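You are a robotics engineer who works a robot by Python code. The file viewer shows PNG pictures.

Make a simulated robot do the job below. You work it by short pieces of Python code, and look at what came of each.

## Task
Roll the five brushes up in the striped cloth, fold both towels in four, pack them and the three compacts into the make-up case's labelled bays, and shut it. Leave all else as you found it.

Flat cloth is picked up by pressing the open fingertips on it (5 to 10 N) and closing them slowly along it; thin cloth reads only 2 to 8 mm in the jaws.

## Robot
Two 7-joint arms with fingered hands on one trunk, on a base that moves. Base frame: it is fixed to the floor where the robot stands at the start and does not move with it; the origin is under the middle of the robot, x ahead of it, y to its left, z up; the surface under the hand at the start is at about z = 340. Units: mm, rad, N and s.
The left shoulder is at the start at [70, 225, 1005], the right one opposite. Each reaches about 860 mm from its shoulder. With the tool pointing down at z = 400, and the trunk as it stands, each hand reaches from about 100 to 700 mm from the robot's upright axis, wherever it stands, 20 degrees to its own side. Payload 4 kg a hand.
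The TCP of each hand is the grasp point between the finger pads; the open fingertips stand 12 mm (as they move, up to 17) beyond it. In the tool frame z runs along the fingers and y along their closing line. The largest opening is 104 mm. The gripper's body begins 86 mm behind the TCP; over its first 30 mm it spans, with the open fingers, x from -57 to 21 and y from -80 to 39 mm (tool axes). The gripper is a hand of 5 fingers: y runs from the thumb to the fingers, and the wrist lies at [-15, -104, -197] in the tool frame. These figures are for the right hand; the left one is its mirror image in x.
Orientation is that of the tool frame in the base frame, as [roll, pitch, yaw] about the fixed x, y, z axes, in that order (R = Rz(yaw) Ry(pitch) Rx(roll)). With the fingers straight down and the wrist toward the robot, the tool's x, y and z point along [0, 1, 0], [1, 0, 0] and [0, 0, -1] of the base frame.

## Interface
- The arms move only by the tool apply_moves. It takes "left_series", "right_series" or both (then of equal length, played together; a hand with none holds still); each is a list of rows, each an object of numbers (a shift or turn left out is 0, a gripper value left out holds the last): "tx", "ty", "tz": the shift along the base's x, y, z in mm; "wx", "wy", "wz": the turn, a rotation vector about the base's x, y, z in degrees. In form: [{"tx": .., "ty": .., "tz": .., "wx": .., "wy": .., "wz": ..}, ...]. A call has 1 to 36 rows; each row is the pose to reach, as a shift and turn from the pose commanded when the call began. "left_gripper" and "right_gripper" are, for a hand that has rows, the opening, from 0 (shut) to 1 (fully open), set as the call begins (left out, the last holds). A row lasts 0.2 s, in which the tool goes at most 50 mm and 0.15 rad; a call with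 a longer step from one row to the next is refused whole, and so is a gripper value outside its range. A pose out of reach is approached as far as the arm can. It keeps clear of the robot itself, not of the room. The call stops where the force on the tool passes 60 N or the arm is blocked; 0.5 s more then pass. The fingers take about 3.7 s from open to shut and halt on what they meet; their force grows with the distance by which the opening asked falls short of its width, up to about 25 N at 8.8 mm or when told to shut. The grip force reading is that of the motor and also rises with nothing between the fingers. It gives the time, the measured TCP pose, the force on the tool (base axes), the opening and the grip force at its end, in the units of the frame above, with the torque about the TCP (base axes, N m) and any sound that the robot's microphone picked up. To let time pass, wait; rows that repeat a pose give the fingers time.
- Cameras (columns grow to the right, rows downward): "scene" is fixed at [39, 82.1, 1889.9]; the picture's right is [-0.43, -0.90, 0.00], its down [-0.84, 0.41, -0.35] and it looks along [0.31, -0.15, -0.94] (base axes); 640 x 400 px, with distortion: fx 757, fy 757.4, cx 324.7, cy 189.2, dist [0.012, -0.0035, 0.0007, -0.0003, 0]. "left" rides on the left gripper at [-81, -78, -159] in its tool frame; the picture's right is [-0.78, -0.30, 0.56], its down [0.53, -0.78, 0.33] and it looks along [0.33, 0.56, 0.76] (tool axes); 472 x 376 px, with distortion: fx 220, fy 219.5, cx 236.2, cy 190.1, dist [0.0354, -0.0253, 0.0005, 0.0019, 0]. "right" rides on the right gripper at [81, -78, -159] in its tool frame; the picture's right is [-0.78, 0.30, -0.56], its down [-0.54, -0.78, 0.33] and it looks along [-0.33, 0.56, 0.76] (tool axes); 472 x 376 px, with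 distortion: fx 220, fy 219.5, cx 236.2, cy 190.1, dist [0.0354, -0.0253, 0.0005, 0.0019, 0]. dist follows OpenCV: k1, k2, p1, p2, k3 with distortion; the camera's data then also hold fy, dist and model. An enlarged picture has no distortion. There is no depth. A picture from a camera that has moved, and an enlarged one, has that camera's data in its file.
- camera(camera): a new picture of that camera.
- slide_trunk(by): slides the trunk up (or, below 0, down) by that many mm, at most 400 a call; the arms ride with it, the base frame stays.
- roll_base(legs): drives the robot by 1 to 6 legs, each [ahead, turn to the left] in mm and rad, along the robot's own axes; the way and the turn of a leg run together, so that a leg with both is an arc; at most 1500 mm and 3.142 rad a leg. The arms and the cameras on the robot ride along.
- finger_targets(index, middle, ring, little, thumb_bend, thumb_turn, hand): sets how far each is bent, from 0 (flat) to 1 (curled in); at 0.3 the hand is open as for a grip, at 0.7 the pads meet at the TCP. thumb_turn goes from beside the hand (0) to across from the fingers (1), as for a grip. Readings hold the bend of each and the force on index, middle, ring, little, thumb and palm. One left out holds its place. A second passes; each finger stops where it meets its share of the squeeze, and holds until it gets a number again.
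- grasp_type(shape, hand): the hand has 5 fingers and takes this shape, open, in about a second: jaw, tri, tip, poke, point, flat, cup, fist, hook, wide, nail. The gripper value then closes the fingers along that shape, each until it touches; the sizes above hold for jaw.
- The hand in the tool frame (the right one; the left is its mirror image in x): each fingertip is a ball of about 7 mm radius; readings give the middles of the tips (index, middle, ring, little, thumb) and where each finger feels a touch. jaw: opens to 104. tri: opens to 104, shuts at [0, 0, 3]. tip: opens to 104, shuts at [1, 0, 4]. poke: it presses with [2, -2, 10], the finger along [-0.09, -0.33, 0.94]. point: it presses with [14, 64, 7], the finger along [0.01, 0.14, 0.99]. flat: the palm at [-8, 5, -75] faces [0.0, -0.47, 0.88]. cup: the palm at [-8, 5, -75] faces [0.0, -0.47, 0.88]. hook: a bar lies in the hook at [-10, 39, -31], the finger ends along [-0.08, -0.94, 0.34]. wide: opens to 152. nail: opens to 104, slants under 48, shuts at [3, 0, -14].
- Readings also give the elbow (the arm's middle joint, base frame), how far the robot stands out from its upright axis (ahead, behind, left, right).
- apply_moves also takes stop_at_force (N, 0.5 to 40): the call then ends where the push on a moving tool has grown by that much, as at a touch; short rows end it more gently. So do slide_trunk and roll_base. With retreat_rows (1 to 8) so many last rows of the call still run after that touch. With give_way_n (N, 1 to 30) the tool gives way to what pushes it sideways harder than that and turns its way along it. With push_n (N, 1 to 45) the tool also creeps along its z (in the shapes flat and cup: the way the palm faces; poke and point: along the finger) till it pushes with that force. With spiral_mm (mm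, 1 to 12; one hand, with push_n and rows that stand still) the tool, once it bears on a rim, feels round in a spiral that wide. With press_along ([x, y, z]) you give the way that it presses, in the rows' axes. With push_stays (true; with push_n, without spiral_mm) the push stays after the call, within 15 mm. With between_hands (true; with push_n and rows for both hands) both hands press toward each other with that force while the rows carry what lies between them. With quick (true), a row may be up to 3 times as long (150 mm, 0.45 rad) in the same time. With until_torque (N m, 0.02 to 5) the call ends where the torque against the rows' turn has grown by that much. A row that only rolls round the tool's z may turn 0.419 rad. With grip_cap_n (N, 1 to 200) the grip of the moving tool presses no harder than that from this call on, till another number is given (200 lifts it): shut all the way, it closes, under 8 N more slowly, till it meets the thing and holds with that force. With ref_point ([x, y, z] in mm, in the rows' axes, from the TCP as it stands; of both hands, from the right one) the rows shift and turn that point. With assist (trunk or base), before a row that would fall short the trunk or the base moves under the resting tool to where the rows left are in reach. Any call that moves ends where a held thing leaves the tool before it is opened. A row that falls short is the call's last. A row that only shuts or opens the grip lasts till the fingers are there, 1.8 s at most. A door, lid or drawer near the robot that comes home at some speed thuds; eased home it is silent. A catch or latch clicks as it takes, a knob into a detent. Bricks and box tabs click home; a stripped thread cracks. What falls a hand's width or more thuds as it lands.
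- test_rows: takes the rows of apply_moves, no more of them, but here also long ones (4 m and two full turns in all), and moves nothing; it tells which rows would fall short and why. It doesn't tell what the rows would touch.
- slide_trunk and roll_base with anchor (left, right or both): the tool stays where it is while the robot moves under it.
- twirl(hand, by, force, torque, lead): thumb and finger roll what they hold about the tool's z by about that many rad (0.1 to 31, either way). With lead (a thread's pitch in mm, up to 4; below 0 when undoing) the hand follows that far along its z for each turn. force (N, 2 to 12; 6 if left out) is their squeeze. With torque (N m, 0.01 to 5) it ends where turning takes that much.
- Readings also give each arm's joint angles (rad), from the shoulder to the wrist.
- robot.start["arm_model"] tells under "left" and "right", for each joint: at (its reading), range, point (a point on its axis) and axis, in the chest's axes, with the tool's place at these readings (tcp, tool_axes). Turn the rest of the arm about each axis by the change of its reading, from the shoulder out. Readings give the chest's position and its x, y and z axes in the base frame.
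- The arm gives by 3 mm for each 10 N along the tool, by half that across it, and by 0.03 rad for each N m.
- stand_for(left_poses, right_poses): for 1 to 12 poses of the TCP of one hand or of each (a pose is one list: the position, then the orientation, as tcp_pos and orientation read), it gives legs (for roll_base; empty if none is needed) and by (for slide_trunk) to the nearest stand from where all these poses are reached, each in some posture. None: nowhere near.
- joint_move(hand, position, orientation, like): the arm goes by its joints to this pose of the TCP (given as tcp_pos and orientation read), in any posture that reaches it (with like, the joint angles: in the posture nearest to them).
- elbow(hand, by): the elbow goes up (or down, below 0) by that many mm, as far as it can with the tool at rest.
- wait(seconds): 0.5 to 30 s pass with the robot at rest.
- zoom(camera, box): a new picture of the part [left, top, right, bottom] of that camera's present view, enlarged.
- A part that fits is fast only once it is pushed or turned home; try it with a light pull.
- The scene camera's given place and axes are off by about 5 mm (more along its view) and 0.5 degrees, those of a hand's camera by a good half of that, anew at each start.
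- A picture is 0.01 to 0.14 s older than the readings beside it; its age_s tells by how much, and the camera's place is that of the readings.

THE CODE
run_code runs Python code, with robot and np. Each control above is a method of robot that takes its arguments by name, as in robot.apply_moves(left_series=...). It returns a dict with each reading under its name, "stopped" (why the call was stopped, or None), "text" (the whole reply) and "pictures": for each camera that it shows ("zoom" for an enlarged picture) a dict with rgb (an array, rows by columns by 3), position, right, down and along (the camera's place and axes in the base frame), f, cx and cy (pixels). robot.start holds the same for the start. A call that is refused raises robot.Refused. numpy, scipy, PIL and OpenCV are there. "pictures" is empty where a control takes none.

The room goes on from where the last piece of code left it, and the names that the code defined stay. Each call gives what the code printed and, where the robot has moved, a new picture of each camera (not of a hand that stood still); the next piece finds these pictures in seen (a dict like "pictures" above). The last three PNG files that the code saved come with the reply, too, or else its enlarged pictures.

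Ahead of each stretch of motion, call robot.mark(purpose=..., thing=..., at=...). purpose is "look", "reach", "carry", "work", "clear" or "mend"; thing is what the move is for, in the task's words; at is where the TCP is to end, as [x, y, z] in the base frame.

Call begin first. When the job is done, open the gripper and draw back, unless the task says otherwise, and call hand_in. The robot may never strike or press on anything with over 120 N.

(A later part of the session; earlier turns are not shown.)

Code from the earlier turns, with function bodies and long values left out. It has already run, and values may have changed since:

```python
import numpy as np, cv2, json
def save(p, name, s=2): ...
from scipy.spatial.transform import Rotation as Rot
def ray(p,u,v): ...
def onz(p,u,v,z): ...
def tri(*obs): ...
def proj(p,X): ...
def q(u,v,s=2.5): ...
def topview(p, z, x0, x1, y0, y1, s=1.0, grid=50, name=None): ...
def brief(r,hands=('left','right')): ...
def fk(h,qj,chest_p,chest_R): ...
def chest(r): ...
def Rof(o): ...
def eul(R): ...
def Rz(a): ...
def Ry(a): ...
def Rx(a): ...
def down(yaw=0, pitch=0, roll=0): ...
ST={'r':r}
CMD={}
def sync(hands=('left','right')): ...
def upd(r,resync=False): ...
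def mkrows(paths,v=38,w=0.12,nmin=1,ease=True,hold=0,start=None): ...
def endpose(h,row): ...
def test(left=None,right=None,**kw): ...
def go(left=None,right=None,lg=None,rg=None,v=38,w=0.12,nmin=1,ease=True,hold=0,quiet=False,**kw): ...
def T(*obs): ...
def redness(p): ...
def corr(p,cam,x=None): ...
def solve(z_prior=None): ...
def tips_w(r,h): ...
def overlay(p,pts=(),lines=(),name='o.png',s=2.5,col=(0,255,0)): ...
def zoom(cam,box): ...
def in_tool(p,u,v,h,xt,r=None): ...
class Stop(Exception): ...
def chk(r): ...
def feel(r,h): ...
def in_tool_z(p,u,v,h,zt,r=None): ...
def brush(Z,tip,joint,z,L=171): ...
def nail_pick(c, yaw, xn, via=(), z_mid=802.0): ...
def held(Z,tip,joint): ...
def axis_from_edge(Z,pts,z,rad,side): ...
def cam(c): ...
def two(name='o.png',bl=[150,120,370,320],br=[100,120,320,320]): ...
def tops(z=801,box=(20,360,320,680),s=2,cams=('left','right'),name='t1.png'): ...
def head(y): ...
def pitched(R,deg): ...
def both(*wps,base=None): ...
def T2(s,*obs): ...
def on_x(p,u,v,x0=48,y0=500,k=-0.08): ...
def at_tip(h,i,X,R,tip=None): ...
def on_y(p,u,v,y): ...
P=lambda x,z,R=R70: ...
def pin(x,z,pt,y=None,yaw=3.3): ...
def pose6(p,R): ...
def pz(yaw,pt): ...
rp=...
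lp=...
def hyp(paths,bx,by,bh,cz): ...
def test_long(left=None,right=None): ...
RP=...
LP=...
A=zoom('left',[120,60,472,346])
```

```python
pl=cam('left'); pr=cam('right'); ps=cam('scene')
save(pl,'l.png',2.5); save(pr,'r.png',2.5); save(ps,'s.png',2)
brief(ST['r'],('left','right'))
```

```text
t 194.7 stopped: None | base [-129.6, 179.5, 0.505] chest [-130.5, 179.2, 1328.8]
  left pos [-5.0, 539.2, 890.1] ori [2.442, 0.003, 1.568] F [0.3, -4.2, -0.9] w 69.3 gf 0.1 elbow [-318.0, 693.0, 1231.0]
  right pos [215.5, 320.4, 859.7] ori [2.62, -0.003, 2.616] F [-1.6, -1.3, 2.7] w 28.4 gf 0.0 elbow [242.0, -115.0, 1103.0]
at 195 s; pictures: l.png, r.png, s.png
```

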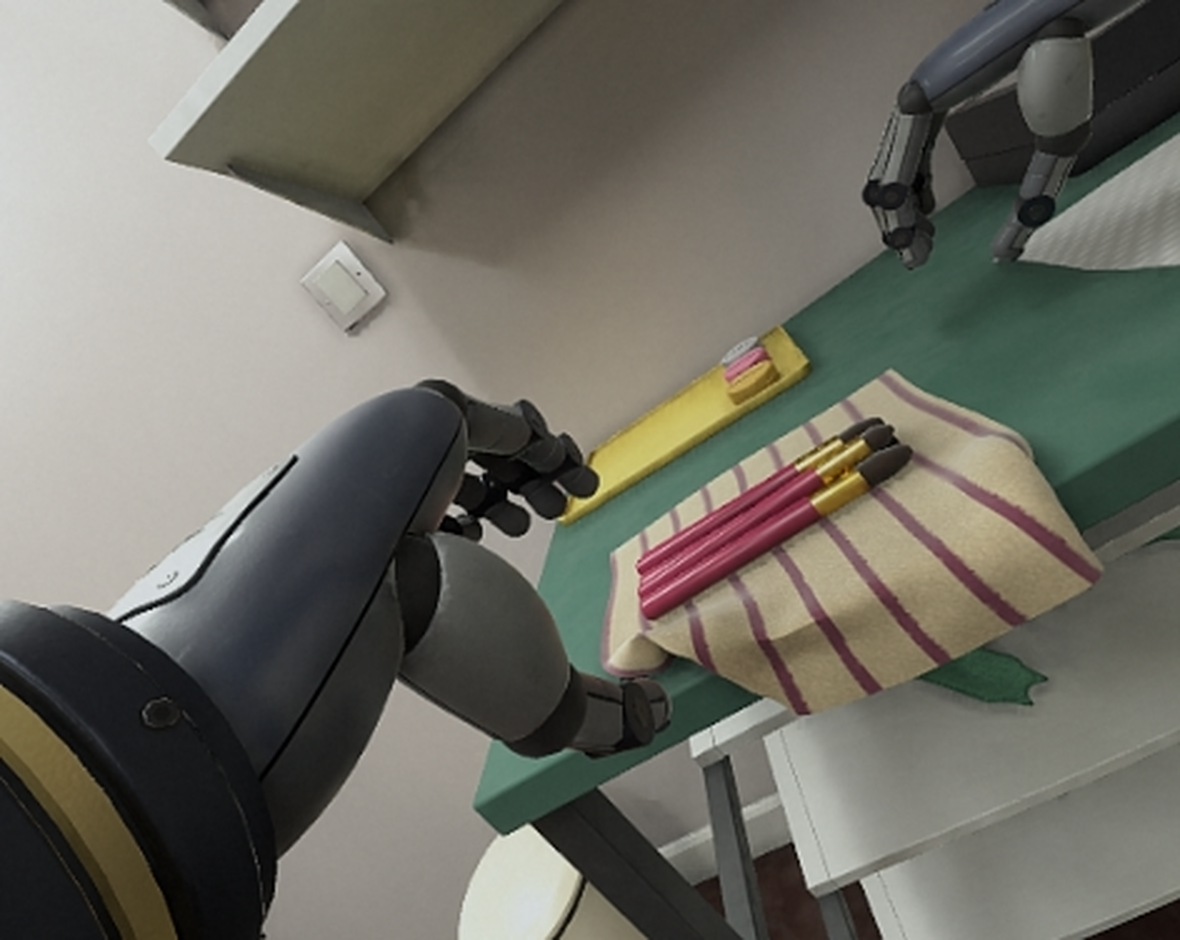

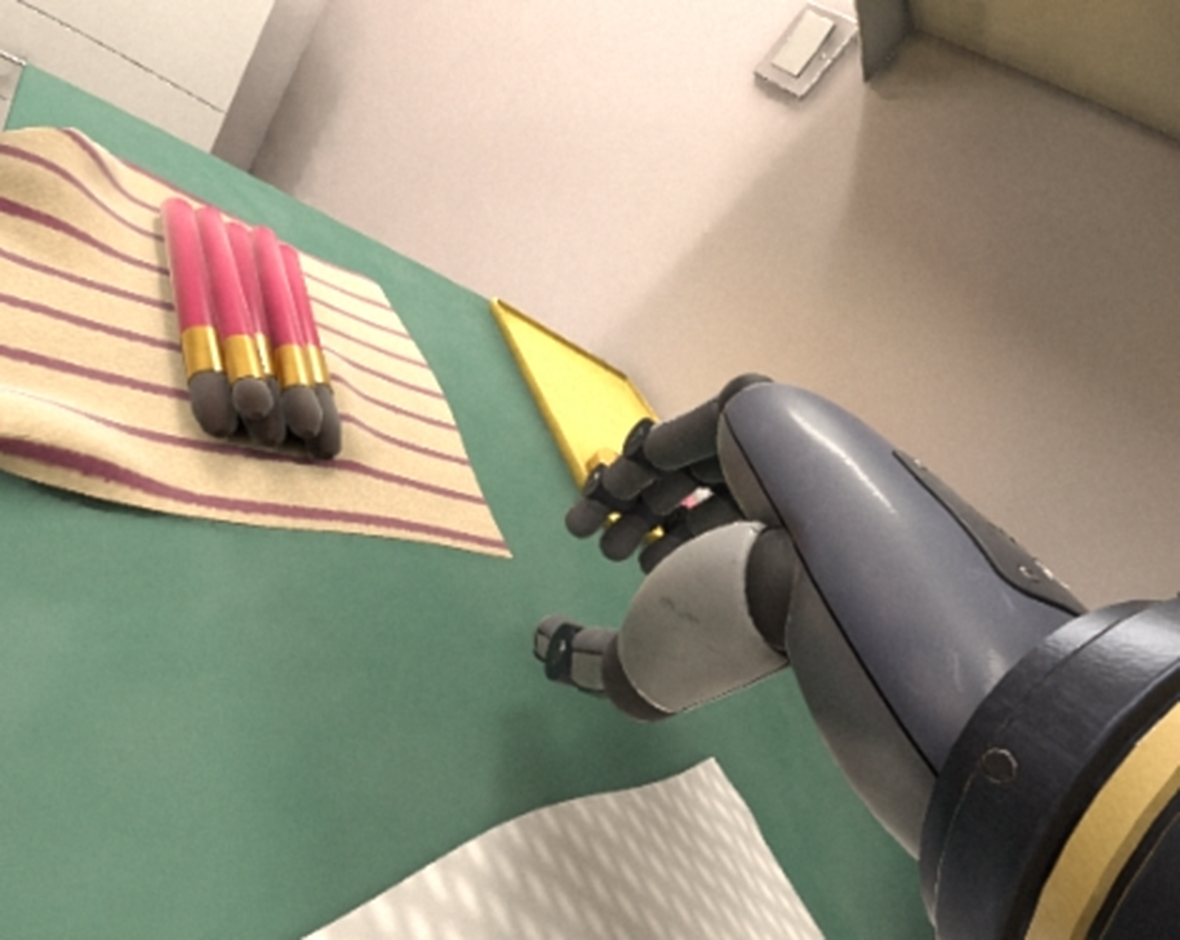

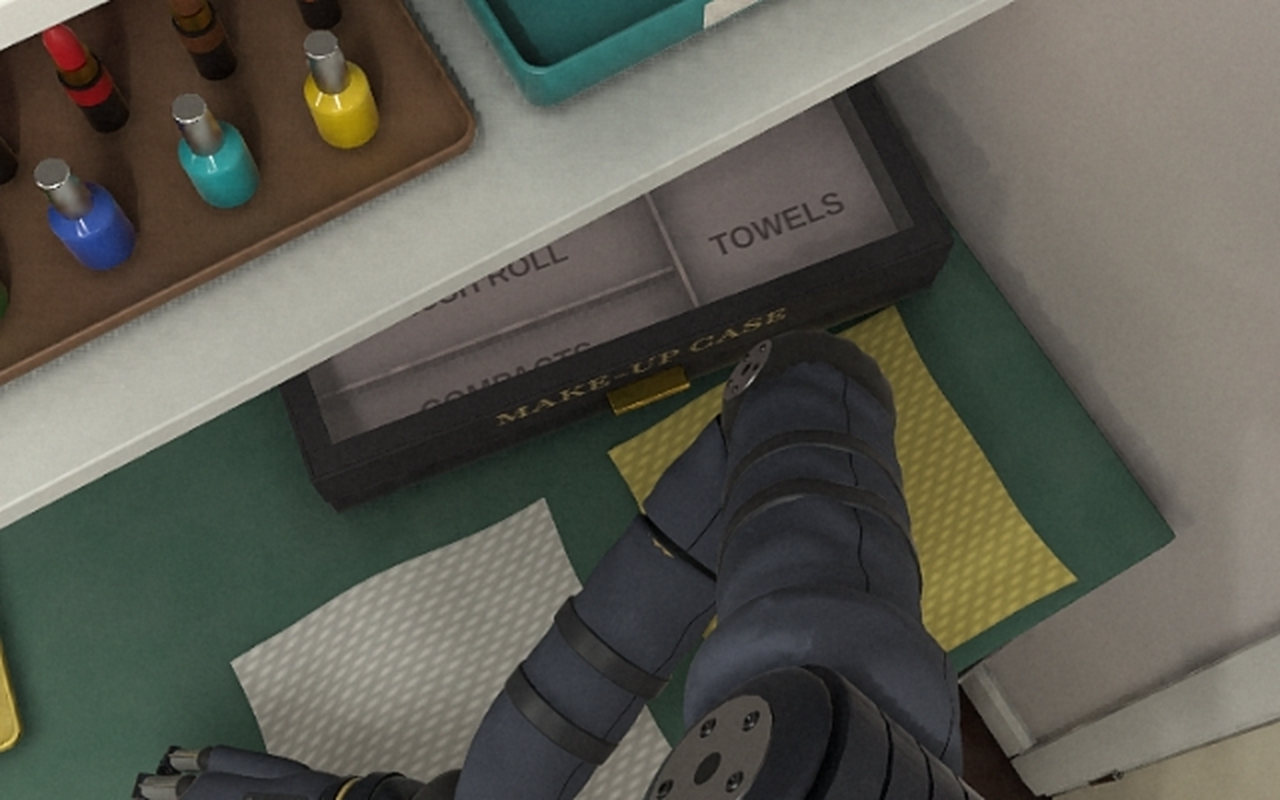

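```python
a=zoom('left',[225,135,455,318]); save(a,'a.png',2.6)
b=zoom('left',[230,220,340,308]); save(b,'b.png',2.2)
c=zoom('right',[0,30,220,230]); save(c,'c.png',2.2)
print(a['rgb'].shape,b['rgb'].shape,c['rgb'].shape)
print(LP); print(RP)
```

```text
(376, 472, 3) (376, 472, 3) (376, 472, 3)
[([40, 570, 880], array([[ 0.1,  0.9,  0.3],
       [ 1. , -0.1, -0. ],
       [ 0. ,  0.3, -0.9]])), ([10, 575, 790], array([[ 0.1,  0.4,  0.9],
       [ 1. , -0.1, -0.1],
       [ 0. ,  0.9, -0.4]])), ([66, 572, 785], array([[ 0.1,  0.4,  0.9],
       [ 1. , -0.1, -0.1],
       [ 0. ,  0.9, -0.4]])), ([23, 572, 808], array([[ 0.1,  0.6,  0.8],
       [ 1. , -0.1, -0.1],
       [ 0. ,  0.8, -0.6]])), ([92, 575, 874], array([[ 0.2,  1. ,  0. ],
       [ 1. , -0.2,  0. ],
       [ 0. ,  0. , -1. ]])), ([160, 578, 838], array([[ 0.2,  0.8, -0.5],
       [ 1. , -0.2, -0. ],
       [-0.1, -0.5, -0.8]]))]
[([60, 380, 880], array([[-0.4,  0.8,  0.5],
       [ 0.9,  0.4,  0.2],
       [ 0. ,  0.5, -0.9]])), ([20, 405, 790], array([[-0.3,  0.4,  0.9],
       [ 1. ,  0.1,  0.2],
       [ 0. ,  0.9, -0.4]])), ([78, 418, 785], array([[-0.3,  0.4,  0.9],
       [ 1. ,  0.1,  0.2],
       [ 0. ,  0.9, -0.4]])), ([32, 413, 808], array([[-0.3,  0.6,  0.8],
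       [ 1. ,  0.1,  0.2],
       [ 0. ,  0.8, -0.6]])), ([100, 415, 874], array([[-0.3,  1. ,  0. ],
       [ 1. ,  0.3,  0. ],
       [ 0. ,  0. , -1. ]])), ([170, 420, 838], array([[-0.3,  0.8, -0.5],
       [ 1. ,  0.3, -0. ],
       [ 0.1, -0.5, -0.8]]))]
at 195 s; pictures: a.png, b.png, c.png
```

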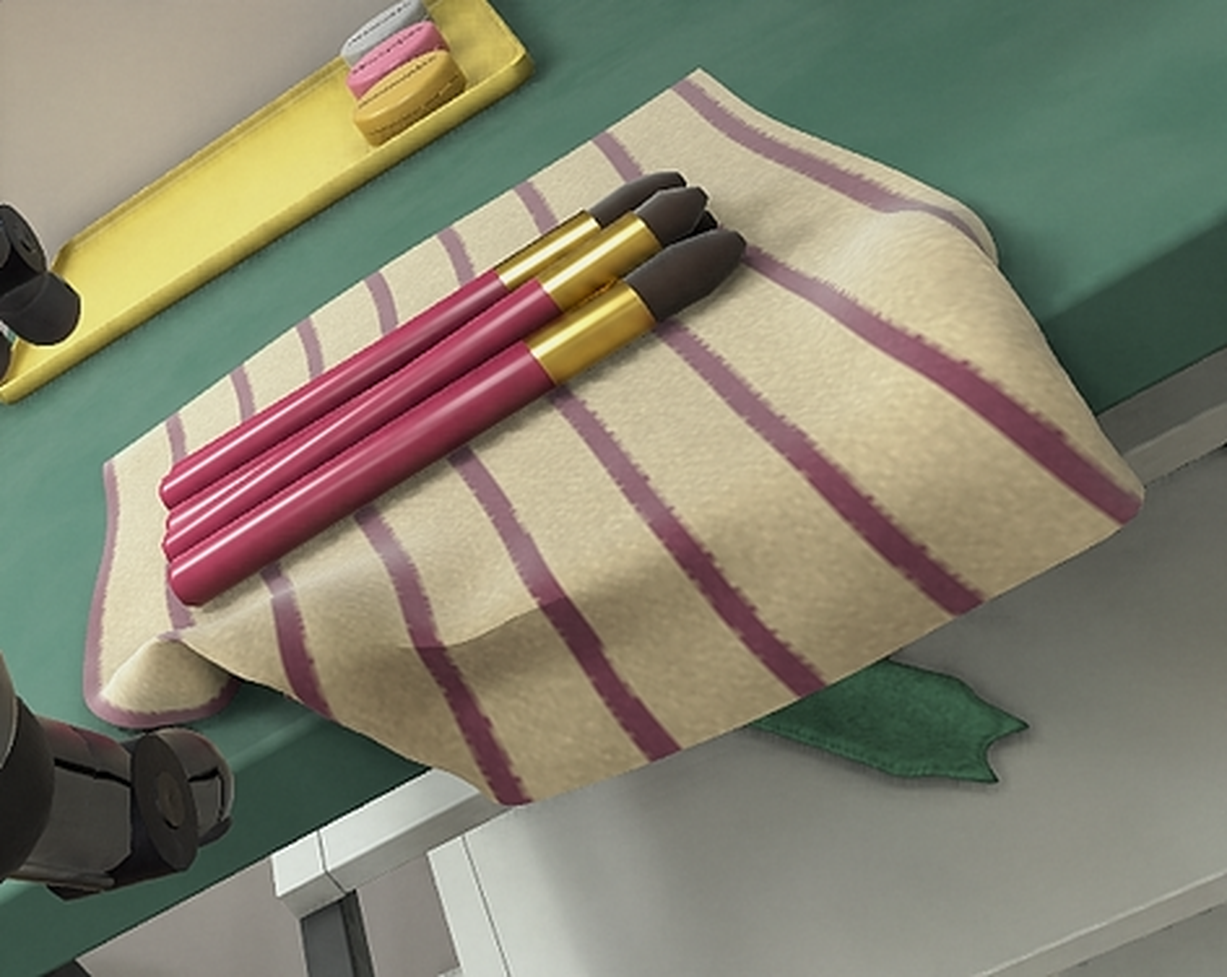

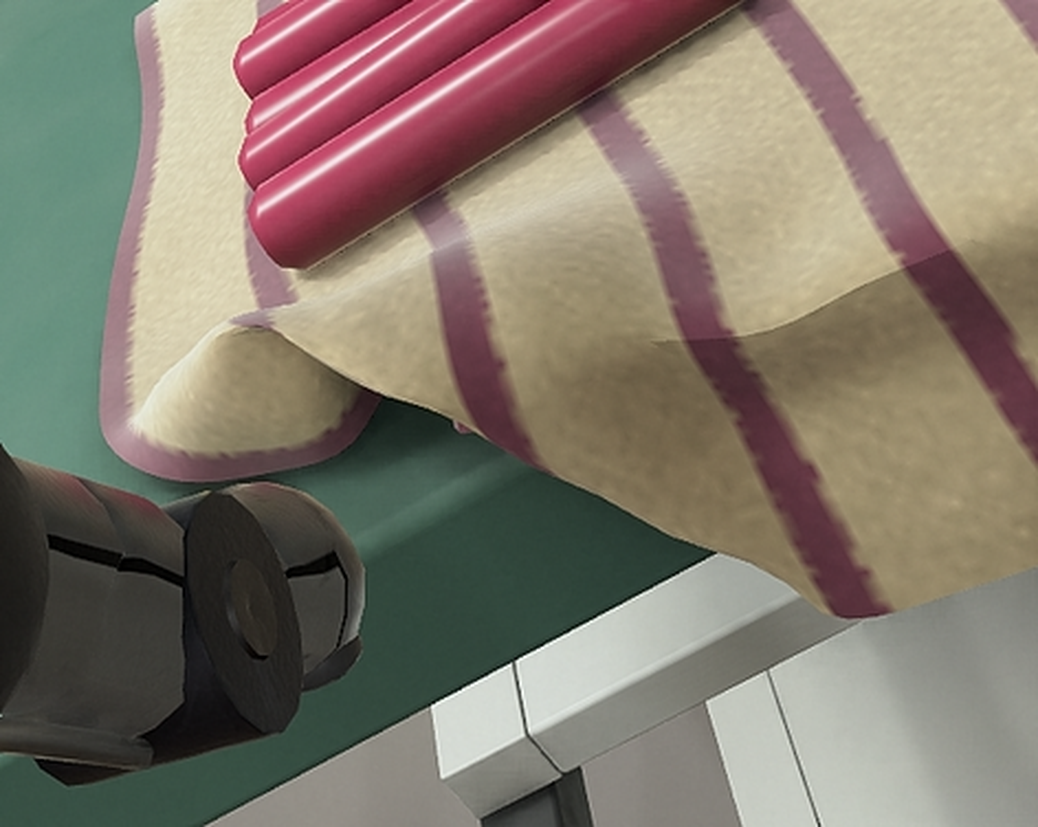

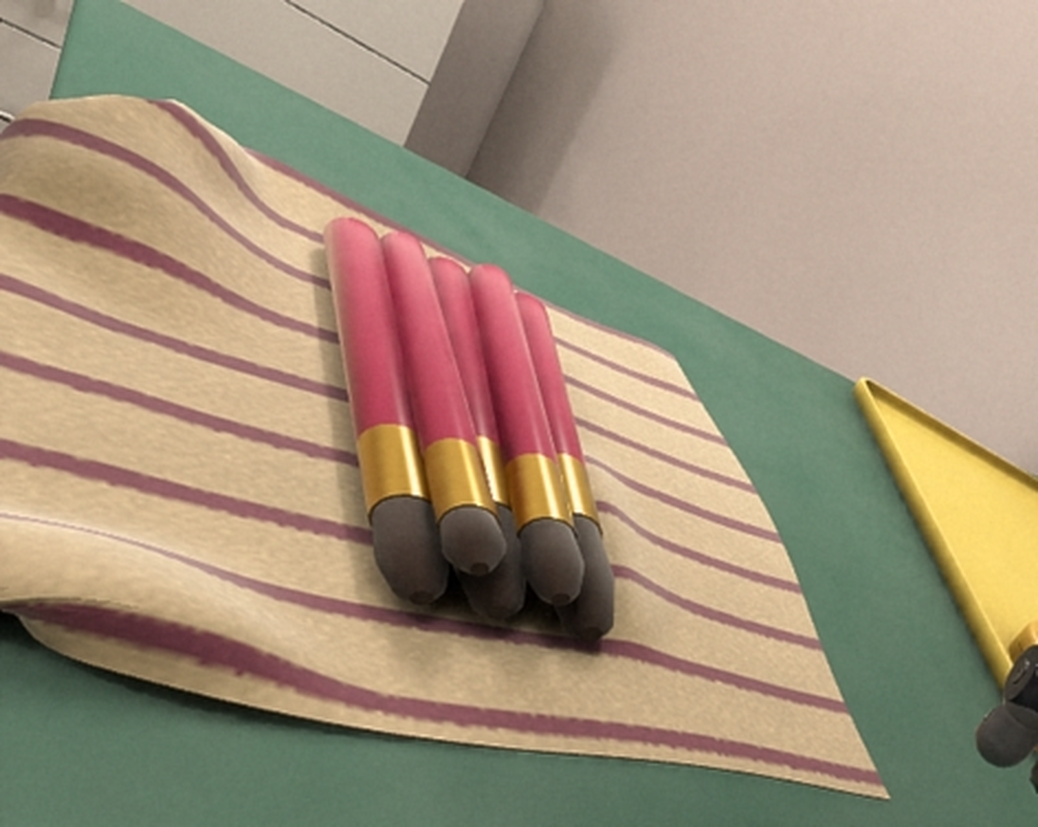

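```python
# hanging edge points on the plane of the table face
for nm,(u,v) in dict(s1=(1128,520),s2=(965,610),s3=(808,693),s3b=(668,757),s4=(515,803),bump=(175,635),loopL=(90,705),loopN=(170,727),loopR=(235,690)).items():
    d=ray(a,u/2.6,v/2.6); o=np.array(a['position'])
    if isinstance(d,tuple): o,d=d
    t=(48-5-0.08*(o[1]-500)-o[0])/(d[0]+0.08*d[1]); print(nm,(o+t*d).round(),onz(a,u/2.6,v/2.6,802).round())
r=ST['r']; print(r['left_joint_angles'] if 'left_joint_angles' in r else [k for k in r.keys()])
```

```text
s1 [ 52. 393. 749.] [ -3. 408. 802.]
s2 [ 49. 426. 748.] [ -6. 433. 802.]
s3 [ 46. 460. 747.] [ -9. 459. 802.]
s3b [ 44. 491. 748.] [-10. 482. 802.]
s4 [ 41. 524. 756.] [ -6. 509. 802.]
bump [ 38. 559. 835.] [ 92. 586. 802.]
loopL [ 36. 585. 831.] [ 82. 614. 802.]
loopN [ 37. 574. 816.] [ 57. 586. 802.]
loopR [ 38. 557. 816.] [ 59. 567. 802.]
['stopped', 'text', 't', 'left_tcp_pos', 'left_orientation', 'left_contact_force', 'left_moment', 'left_width', 'left_grasp_force', 'left_shape', 'left_bend', 'left_finger forces', 'left_fingertips', 'left_joint angles', 'left_elbow', 'right_tcp_pos', 'right_orientation', 'right_contact_force', 'right_moment', 'right_width', 'right_grasp_force', 'right_shape', 'right_bend', 'right_finger forces', 'right_fingertips', 'right_joint angles', 'right_elbow', "left joints allow a turn about the tool's z of", 'trunk travel left (down, up)', 'robot x, y, heading', 'stands out', 'chest position', 'chest axes', 'pictures']
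at 195 s; pictures: none, as the robot has not moved
```

```python
LPa=[([20,545,860],down(-5,50)),([5,525,790],down(-10,68)),([60,520,785],down(-10,68)),([-10,560,810],down(-8,55)),([23,590,815],down(-8,55)),([92,590,874],down(-8,0)),([160,592,838],down(-8,-30)),([215,590,870],down(-8,0)),([215,590,812],down(-8,0)),([170,590,875],down(-8,20)),([110,588,835],down(-8,45))]
RPa=[([60,370,880],down(30,40)),([15,400,790],down(15,68)),([72,412,785],down(15,68)),([0,405,810],down(15,55)),([32,405,815],down(15,55)),([100,405,874],down(15,0)),([170,408,838],down(15,-30)),([225,405,870],down(12,0)),([225,405,812],down(12,0)),([180,405,875],down(12,20)),([120,403,835],down(12,45))]
import re
def short(t):
    return t if len(t)<260 else t[:260]
for st in [(-305,83,.505,1200),(-330,150,.3,1230),(-340,190,.3,1230),(-340,190,.45,1230),(-325,265,.3,1250),(-325,265,.15,1250),(-350,350,.1,1250)]:
    print(st)
    print('   L',short(test_long(left=hyp(LPa,*st))))
    print('   R',short(test_long(right=hyp(RPa,*st))))
```

```text
(-305, 83, 0.505, 1200)
   L left hand would fall short: row 2, 3, 5, 6 (row 2: joint 3, 7 at its end (1 is at the shoulder); short by 5.0 mm and 0.017 rad; another posture of the arm reaches the last pose; with assist the robot looks for a place from which the rows are in reach)
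   R right hand would fall short: row 2, 3, 4, 5, 6 (row 2: the arm would meet the robot's body; short by 31.0 mm and 0.157 rad; another posture of the arm reaches the last pose; with assist the robot looks for a place from which the rows are in reach)
(-330, 150, 0.3, 1230)
   L every row is in reach
   R right hand would fall short: row 2, 3, 4 (row 2: the arm would meet the robot's body; short by 15.0 mm and 0.087 rad; another posture of the arm reaches the last pose; with assist the robot looks for a place from which the rows are in reach)
(-340, 190, 0.3, 1230)
   L every row is in reach
   R every row is in reach
(-340, 190, 0.45, 1230)
   L every row is in reach
   R every row is in reach
(-325, 265, 0.3, 1250)
   L every row is in reach
   R every row is in reach
(-325, 265, 0.15, 1250)
   L every row is in reach
   R every row is in reach
(-350, 350, 0.1, 1250)
   L every row is in reach
   R every row is in reach
at 195 s; pictures: scene
```

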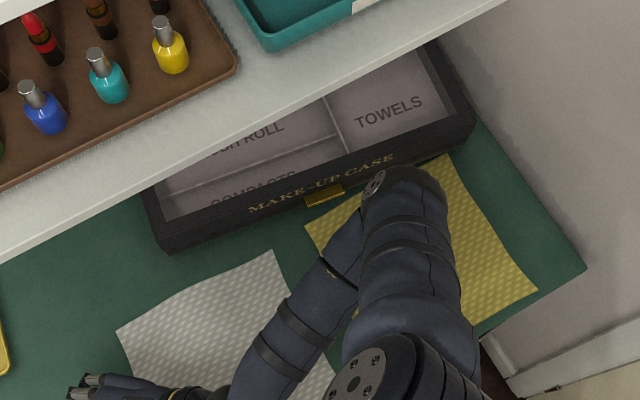

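```python
P0=robot.start['pictures']
for k in P0: print(k,np.round(P0[k]['position']),np.round(P0[k]['along'],2))
save(np.hstack([P0['left']['rgb'],P0['right']['rgb']]),'st.png',1.6)
print(ST['r']['stands out'])
import glob,os
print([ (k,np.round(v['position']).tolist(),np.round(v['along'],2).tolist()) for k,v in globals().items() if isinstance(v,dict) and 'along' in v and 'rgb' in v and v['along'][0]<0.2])
```

```text
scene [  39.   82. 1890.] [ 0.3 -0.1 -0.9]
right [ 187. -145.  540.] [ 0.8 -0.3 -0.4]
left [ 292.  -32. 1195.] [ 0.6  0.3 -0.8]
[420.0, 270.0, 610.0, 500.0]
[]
at 195 s; pictures: st.png
```

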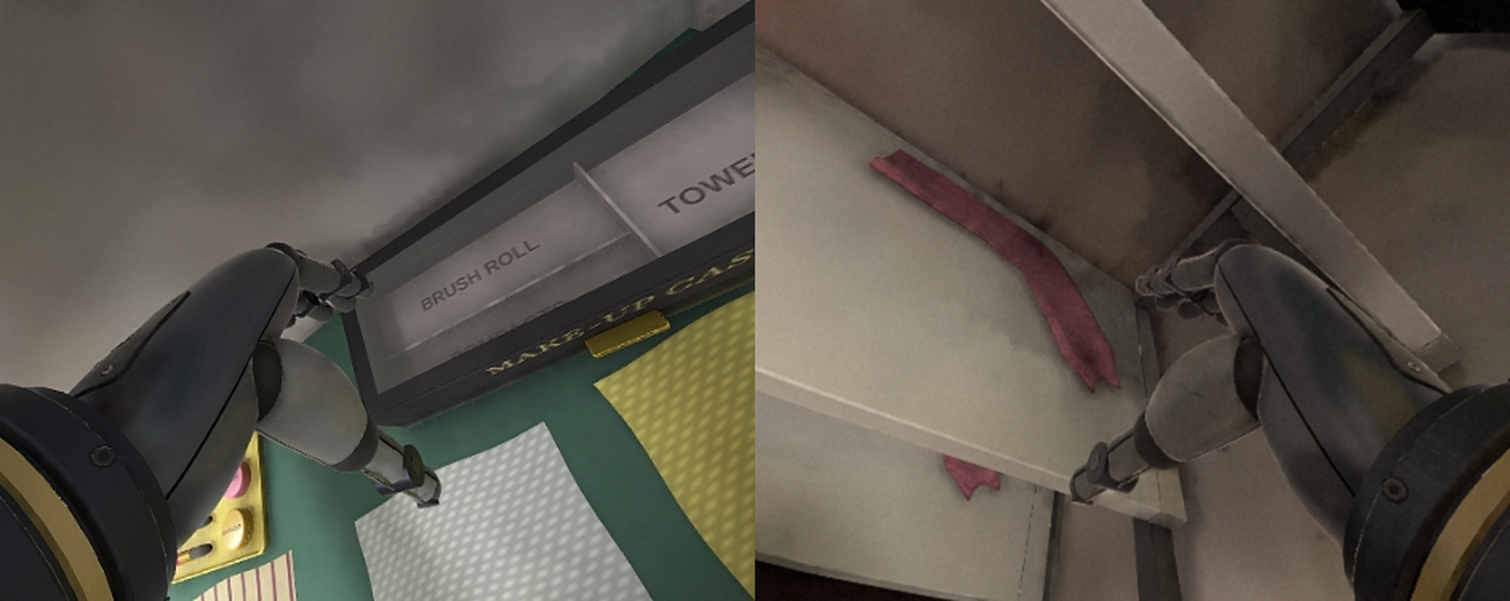

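```python
robot.mark(purpose='reach',thing='striped cloth',at=[40,470,790])
r=upd(robot.roll_base(legs=[[-60,-0.85],[-115,0],[-45,0.65]]),True); brief(r)
print(r['stands out'])
```

```text
t 200.0 stopped: None | base [-340.9, 217.2, 0.292] chest [-342.6, 216.7, 1328.8]
  left pos [-143.5, 542.3, 889.8] ori [2.44, 0.003, 1.356] F [1.5, -2.8, 1.1] w 69.3 gf 0.0 elbow [-417.0, 759.0, 1231.0]
  right pos [25.2, 281.2, 859.9] ori [2.616, -0.001, 2.402] F [-0.1, 0.4, 1.7] w 28.4 gf 0.0 elbow [-42.0, -149.0, 1102.0]
[420.0, 270.0, 610.0, 500.0]
at 200 s; pictures: scene, right, left
```

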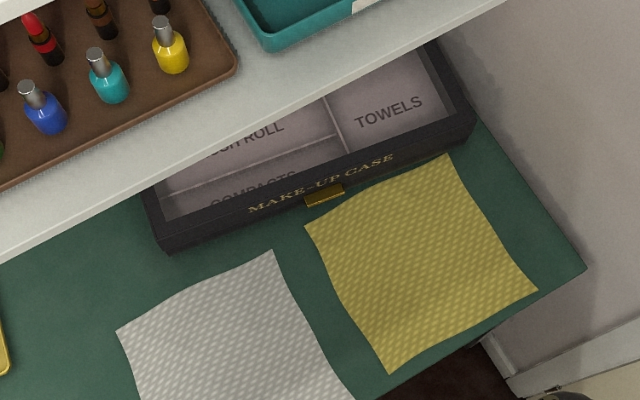

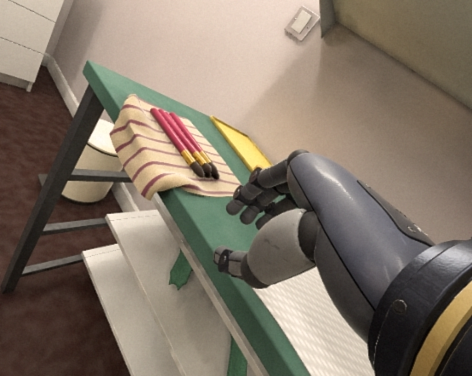

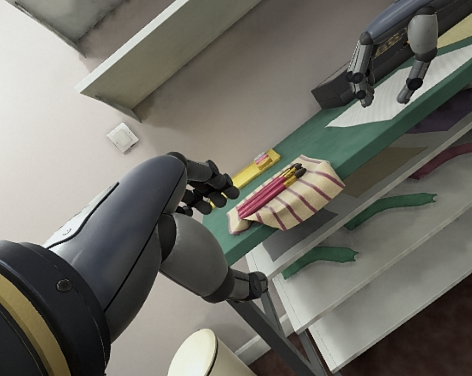

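```python
a=zoom('left',[220,140,350,244]); save(a,'a.png',2.6)
b=zoom('right',[95,85,245,205]); save(b,'b.png',2.6)
```

```text
at 200 s; pictures: a.png, b.png
```

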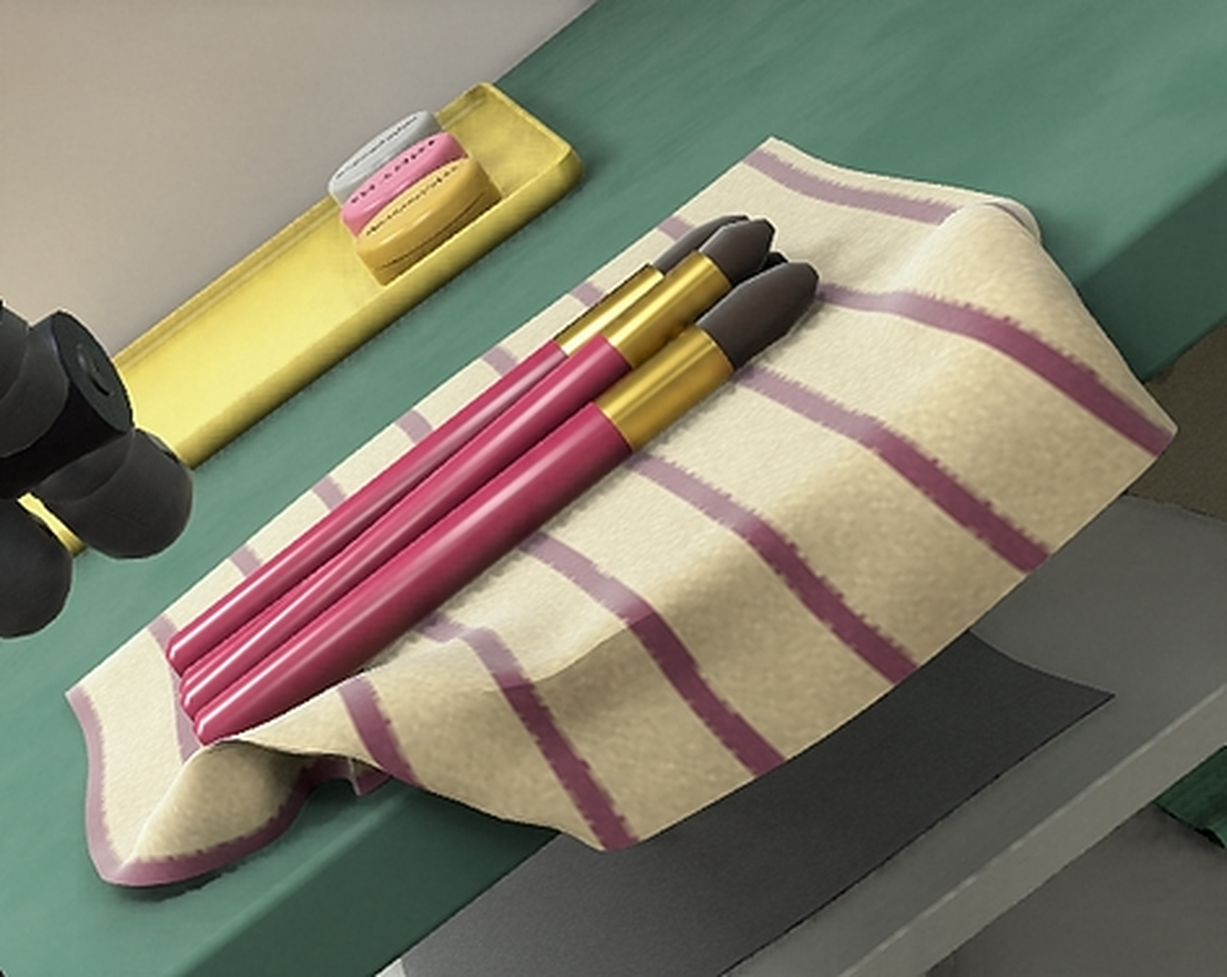

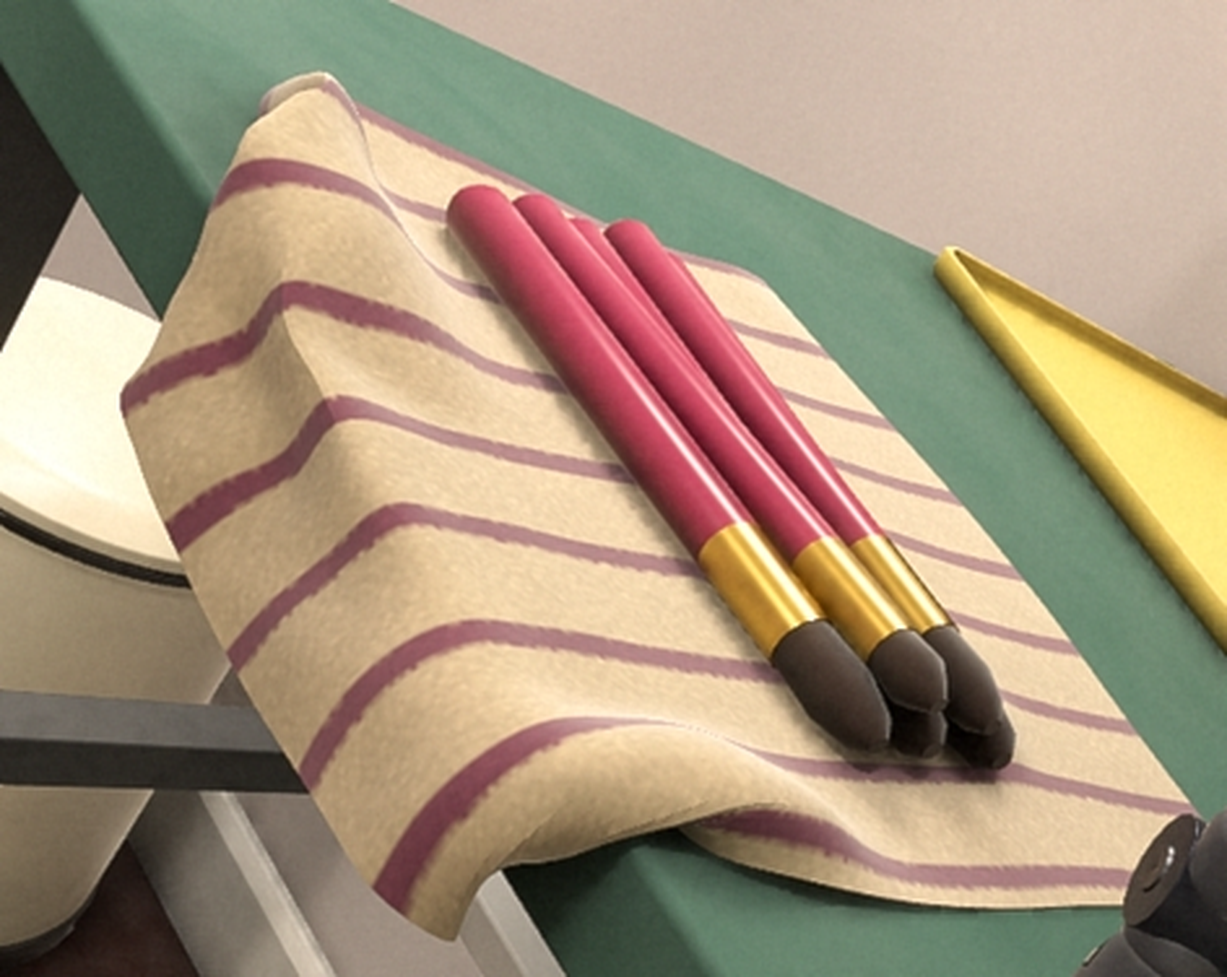

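```python
for nm,pa,pb in [('s1',(1165,443),(390,900)),('s2',(1040,562),(310,782)),('s3',(907,675),(235,660)),('s4',(768,768),(175,537)),('s5',(620,845),(124,400)),
   ('apex',(215,742),(330,85)),('s6top',(350,685),(275,170)),('s5top',(470,635),(290,295)),('s4top',(625,605),(335,408)),('s3top',(745,522),(395,513)),('s2top',(875,437),(470,632)),
   ('handle1',(203,728),(470,205)),('ferr1',(610,420),(722,535)),('FL',(68,693),(760,275))]:
    print(nm,T2(2.6,(a,*pa),(b,*pb)))
for nm,p,uv in [('edge',a,(300,893)),('edge',a,(1150,230)),('edge',b,(650,850)),('edge',b,(150,130))]:
    X=onz(p,uv[0]/2.6,uv[1]/2.6,799.7);print(nm,X.round(1),round(48-0.08*(X[1]-500),1))
```

```text
s1 (array([ 28.9, 398.6, 773.2]), [0.8, 0.8])
s2 (array([ 28.8, 428.2, 768.6]), [1.0, 1.0])
s3 (array([ 27.8, 459.1, 766.1]), [1.1, 1.1])
s4 (array([ 26.8, 489.2, 767.3]), [0.8, 0.8])
s5 (array([ 24.6, 519.2, 773.1]), [0.8, 0.8])
apex (array([ 59.7, 571.8, 823. ]), [0.5, 0.5])
s6top (array([ 41.6, 540.8, 819.2]), [2.9, 2.9])
s5top (array([ 41.2, 516.6, 810.9]), [5.1, 5.1])
s4top (array([ 42. , 491.3, 801.5]), [0.9, 0.9])
s3top (array([ 43.2, 464.4, 800.6]), [0.7, 0.7])
s2top (array([ 45.6, 436.2, 798.9]), [0.2, 0.2])
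handle1 (array([104.2, 580.6, 809. ]), [1.4, 1.4])
ferr1 (array([112.1, 469.3, 809.2]), [0.4, 0.4])
FL (array([224.6, 628.2, 800.6]), [0.9, 0.9])
edge [ 28.7 571.6 799.7] 42.3
edge [ 45.3 375.2 799.7] 58.0
edge [ 56.8 387.5 799.7] 57.0
edge [ 35.6 574.  799.7] 42.1
at 200 s; pictures: none, as the robot has not moved
```

```python
def thumb(w): return np.array([0,-w/2-7.8,3.0])
def th(X,yaw,pt,w,roll=0): 
    R=down(yaw,pt,roll); return (np.array(X,float)-R@thumb(w),R)
L0=th([-18,540,752],-20,68,80); R0=th([-8,385,752],20,68,72)
print(L0[0],R0[0])
up=np.array([0,0,100.])
test(left=[(L0[0]+up,L0[1])],right=[(R0[0]+up,R0[1])])
bx,by,bh=ST['r']['robot x, y, heading']
Lp=[L0,th([35,520,755],-20,68,80),th([30,520,800],-20,68,80),th([45,520,835],-20,60,80),th([40,595,835],-10,60,80)]
Rp=[R0,th([44,405,755],20,68,72),th([36,405,797],20,68,72),th([40,405,830],20,60,5),th([40,405,830],15,60,5)]
print(test_long(left=hyp(Lp,bx,by,bh,1229),right=hyp(Rp,bx,by,bh,1229)))
```

```text
[ -3.8 534.8 797.4] [  4.8 389.7 793.7]
9 rows: every row is in reach
left fingertips at the last pose, as now bent (base frame): [[12.0, 523.0, 935.0], [18.0, 538.0, 936.0], [21.0, 555.0, 937.0], [15.0, 573.0, 941.0], [-17.0, 539.0, 857.0]]
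right fingertips at the last pose, as now bent (base frame): [[14.0, 399.0, 913.0], [19.0, 383.0, 912.0], [22.0, 366.0, 914.0], [17.0, 350.0, 921.0], [-1.0, 388.0, 871.0]]
every row is in reach
at 200 s; pictures: scene
```

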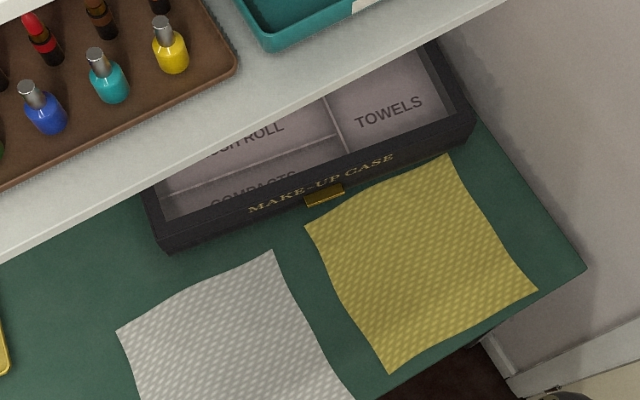

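```python
robot.mark(purpose='reach',thing='striped cloth',at=L0[0].tolist())
r=go(left=[(L0[0]+up,L0[1])],right=[(R0[0]+up,R0[1])],lg=80/104,rg=72/104); chk(r)
r=upd(robot.slide_trunk(by=-100),True); brief(r)
print(tips_w(r,'left').round(),tips_w(r,'right').round())
a=cam('left');b=cam('right'); save(a,'a.png',2.5); save(b,'b.png',2.5)
```

```text
t 202.2 stopped: None | base [-340.9, 217.2, 0.292] chest [-343.2, 217.2, 1329.4]
  left pos [-4.1, 534.5, 897.0] ori [1.955, -0.003, 1.216] F [1.9, -4.6, 0.3] w 78.3 gf 0.1 elbow [-346.0, 720.0, 1135.0]
  right pos [4.2, 389.4, 894.0] ori [1.953, 0.001, 1.918] F [-0.7, -2.6, 1.6] w 73.5 gf 0.1 elbow [-139.0, 27.0, 1007.0]
t 203.9 stopped: None | base [-340.9, 217.2, 0.292] chest [-343.3, 216.8, 1228.8]
  left pos [-4.0, 534.7, 798.3] ori [1.955, -0.004, 1.219] F [2.6, -4.4, 0.1] w 78.3 gf 0.0 elbow [-346.0, 721.0, 1036.0]
  right pos [4.9, 389.4, 794.8] ori [1.955, 0.003, 1.919] F [0.3, -2.4, 2.2] w 73.5 gf 0.1 elbow [-137.0, 27.0, 907.0]
[[ 14. 522. 840.]
 [ 19. 537. 841.]
 [ 23. 554. 841.]
 [ 15. 573. 848.]
 [-19. 539. 753.]] [[ 21. 402. 833.]
 [ 28. 386. 833.]
 [ 31. 369. 835.]
 [ 23. 350. 839.]
 [ -8. 384. 752.]]
at 204 s; pictures: scene, right, left, a.png, b.png
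```

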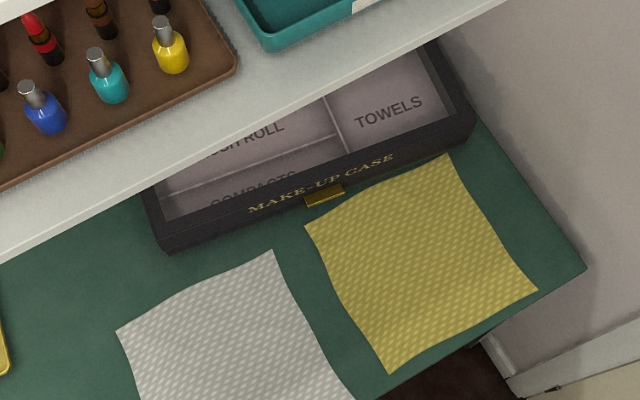

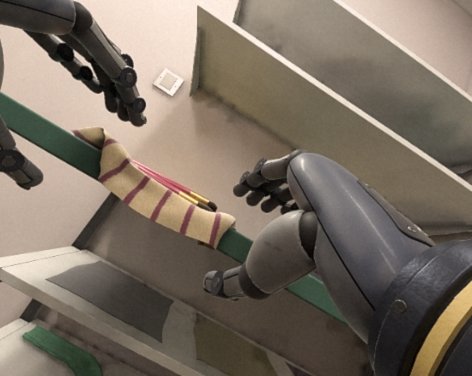

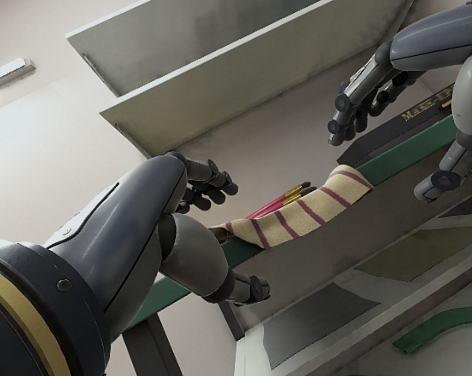

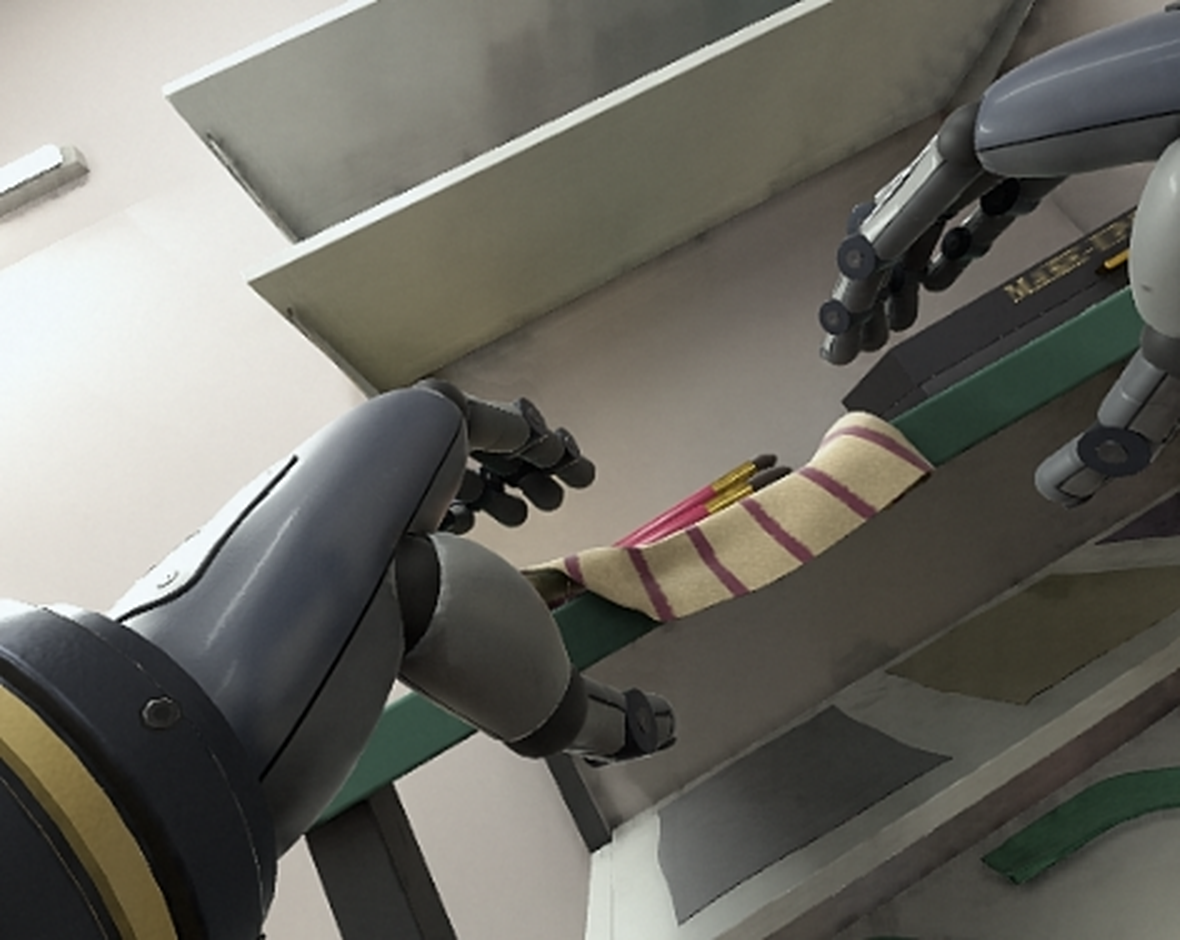

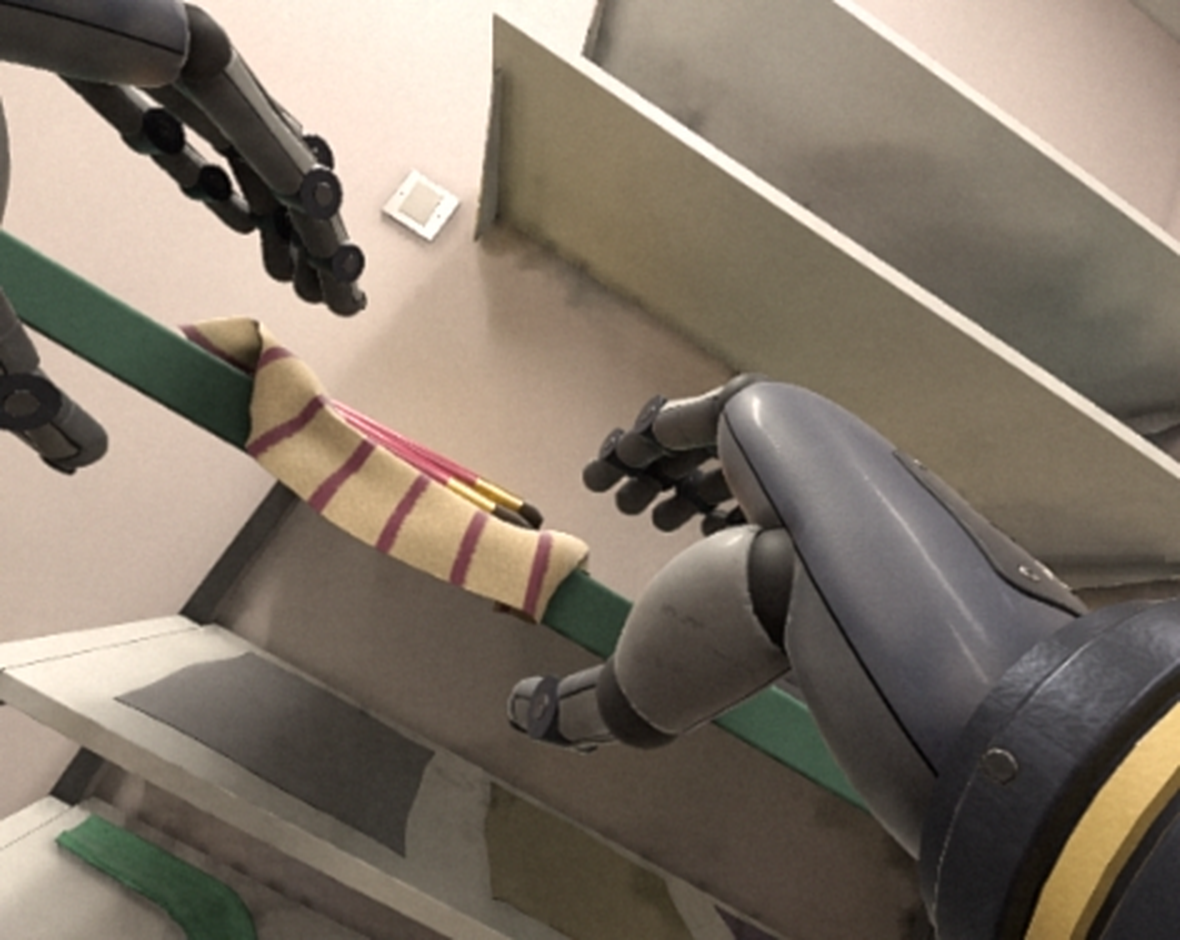

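```python
a=zoom('left',[195,195,295,275]); save(a,'a.png',2.2)
b=zoom('right',[170,190,250,254]); save(b,'b.png',2.2)
c=zoom('right',[60,110,160,190]); save(c,'c.png',2.2)
```

```text
at 204 s; pictures: a.png, b.png, c.png
```

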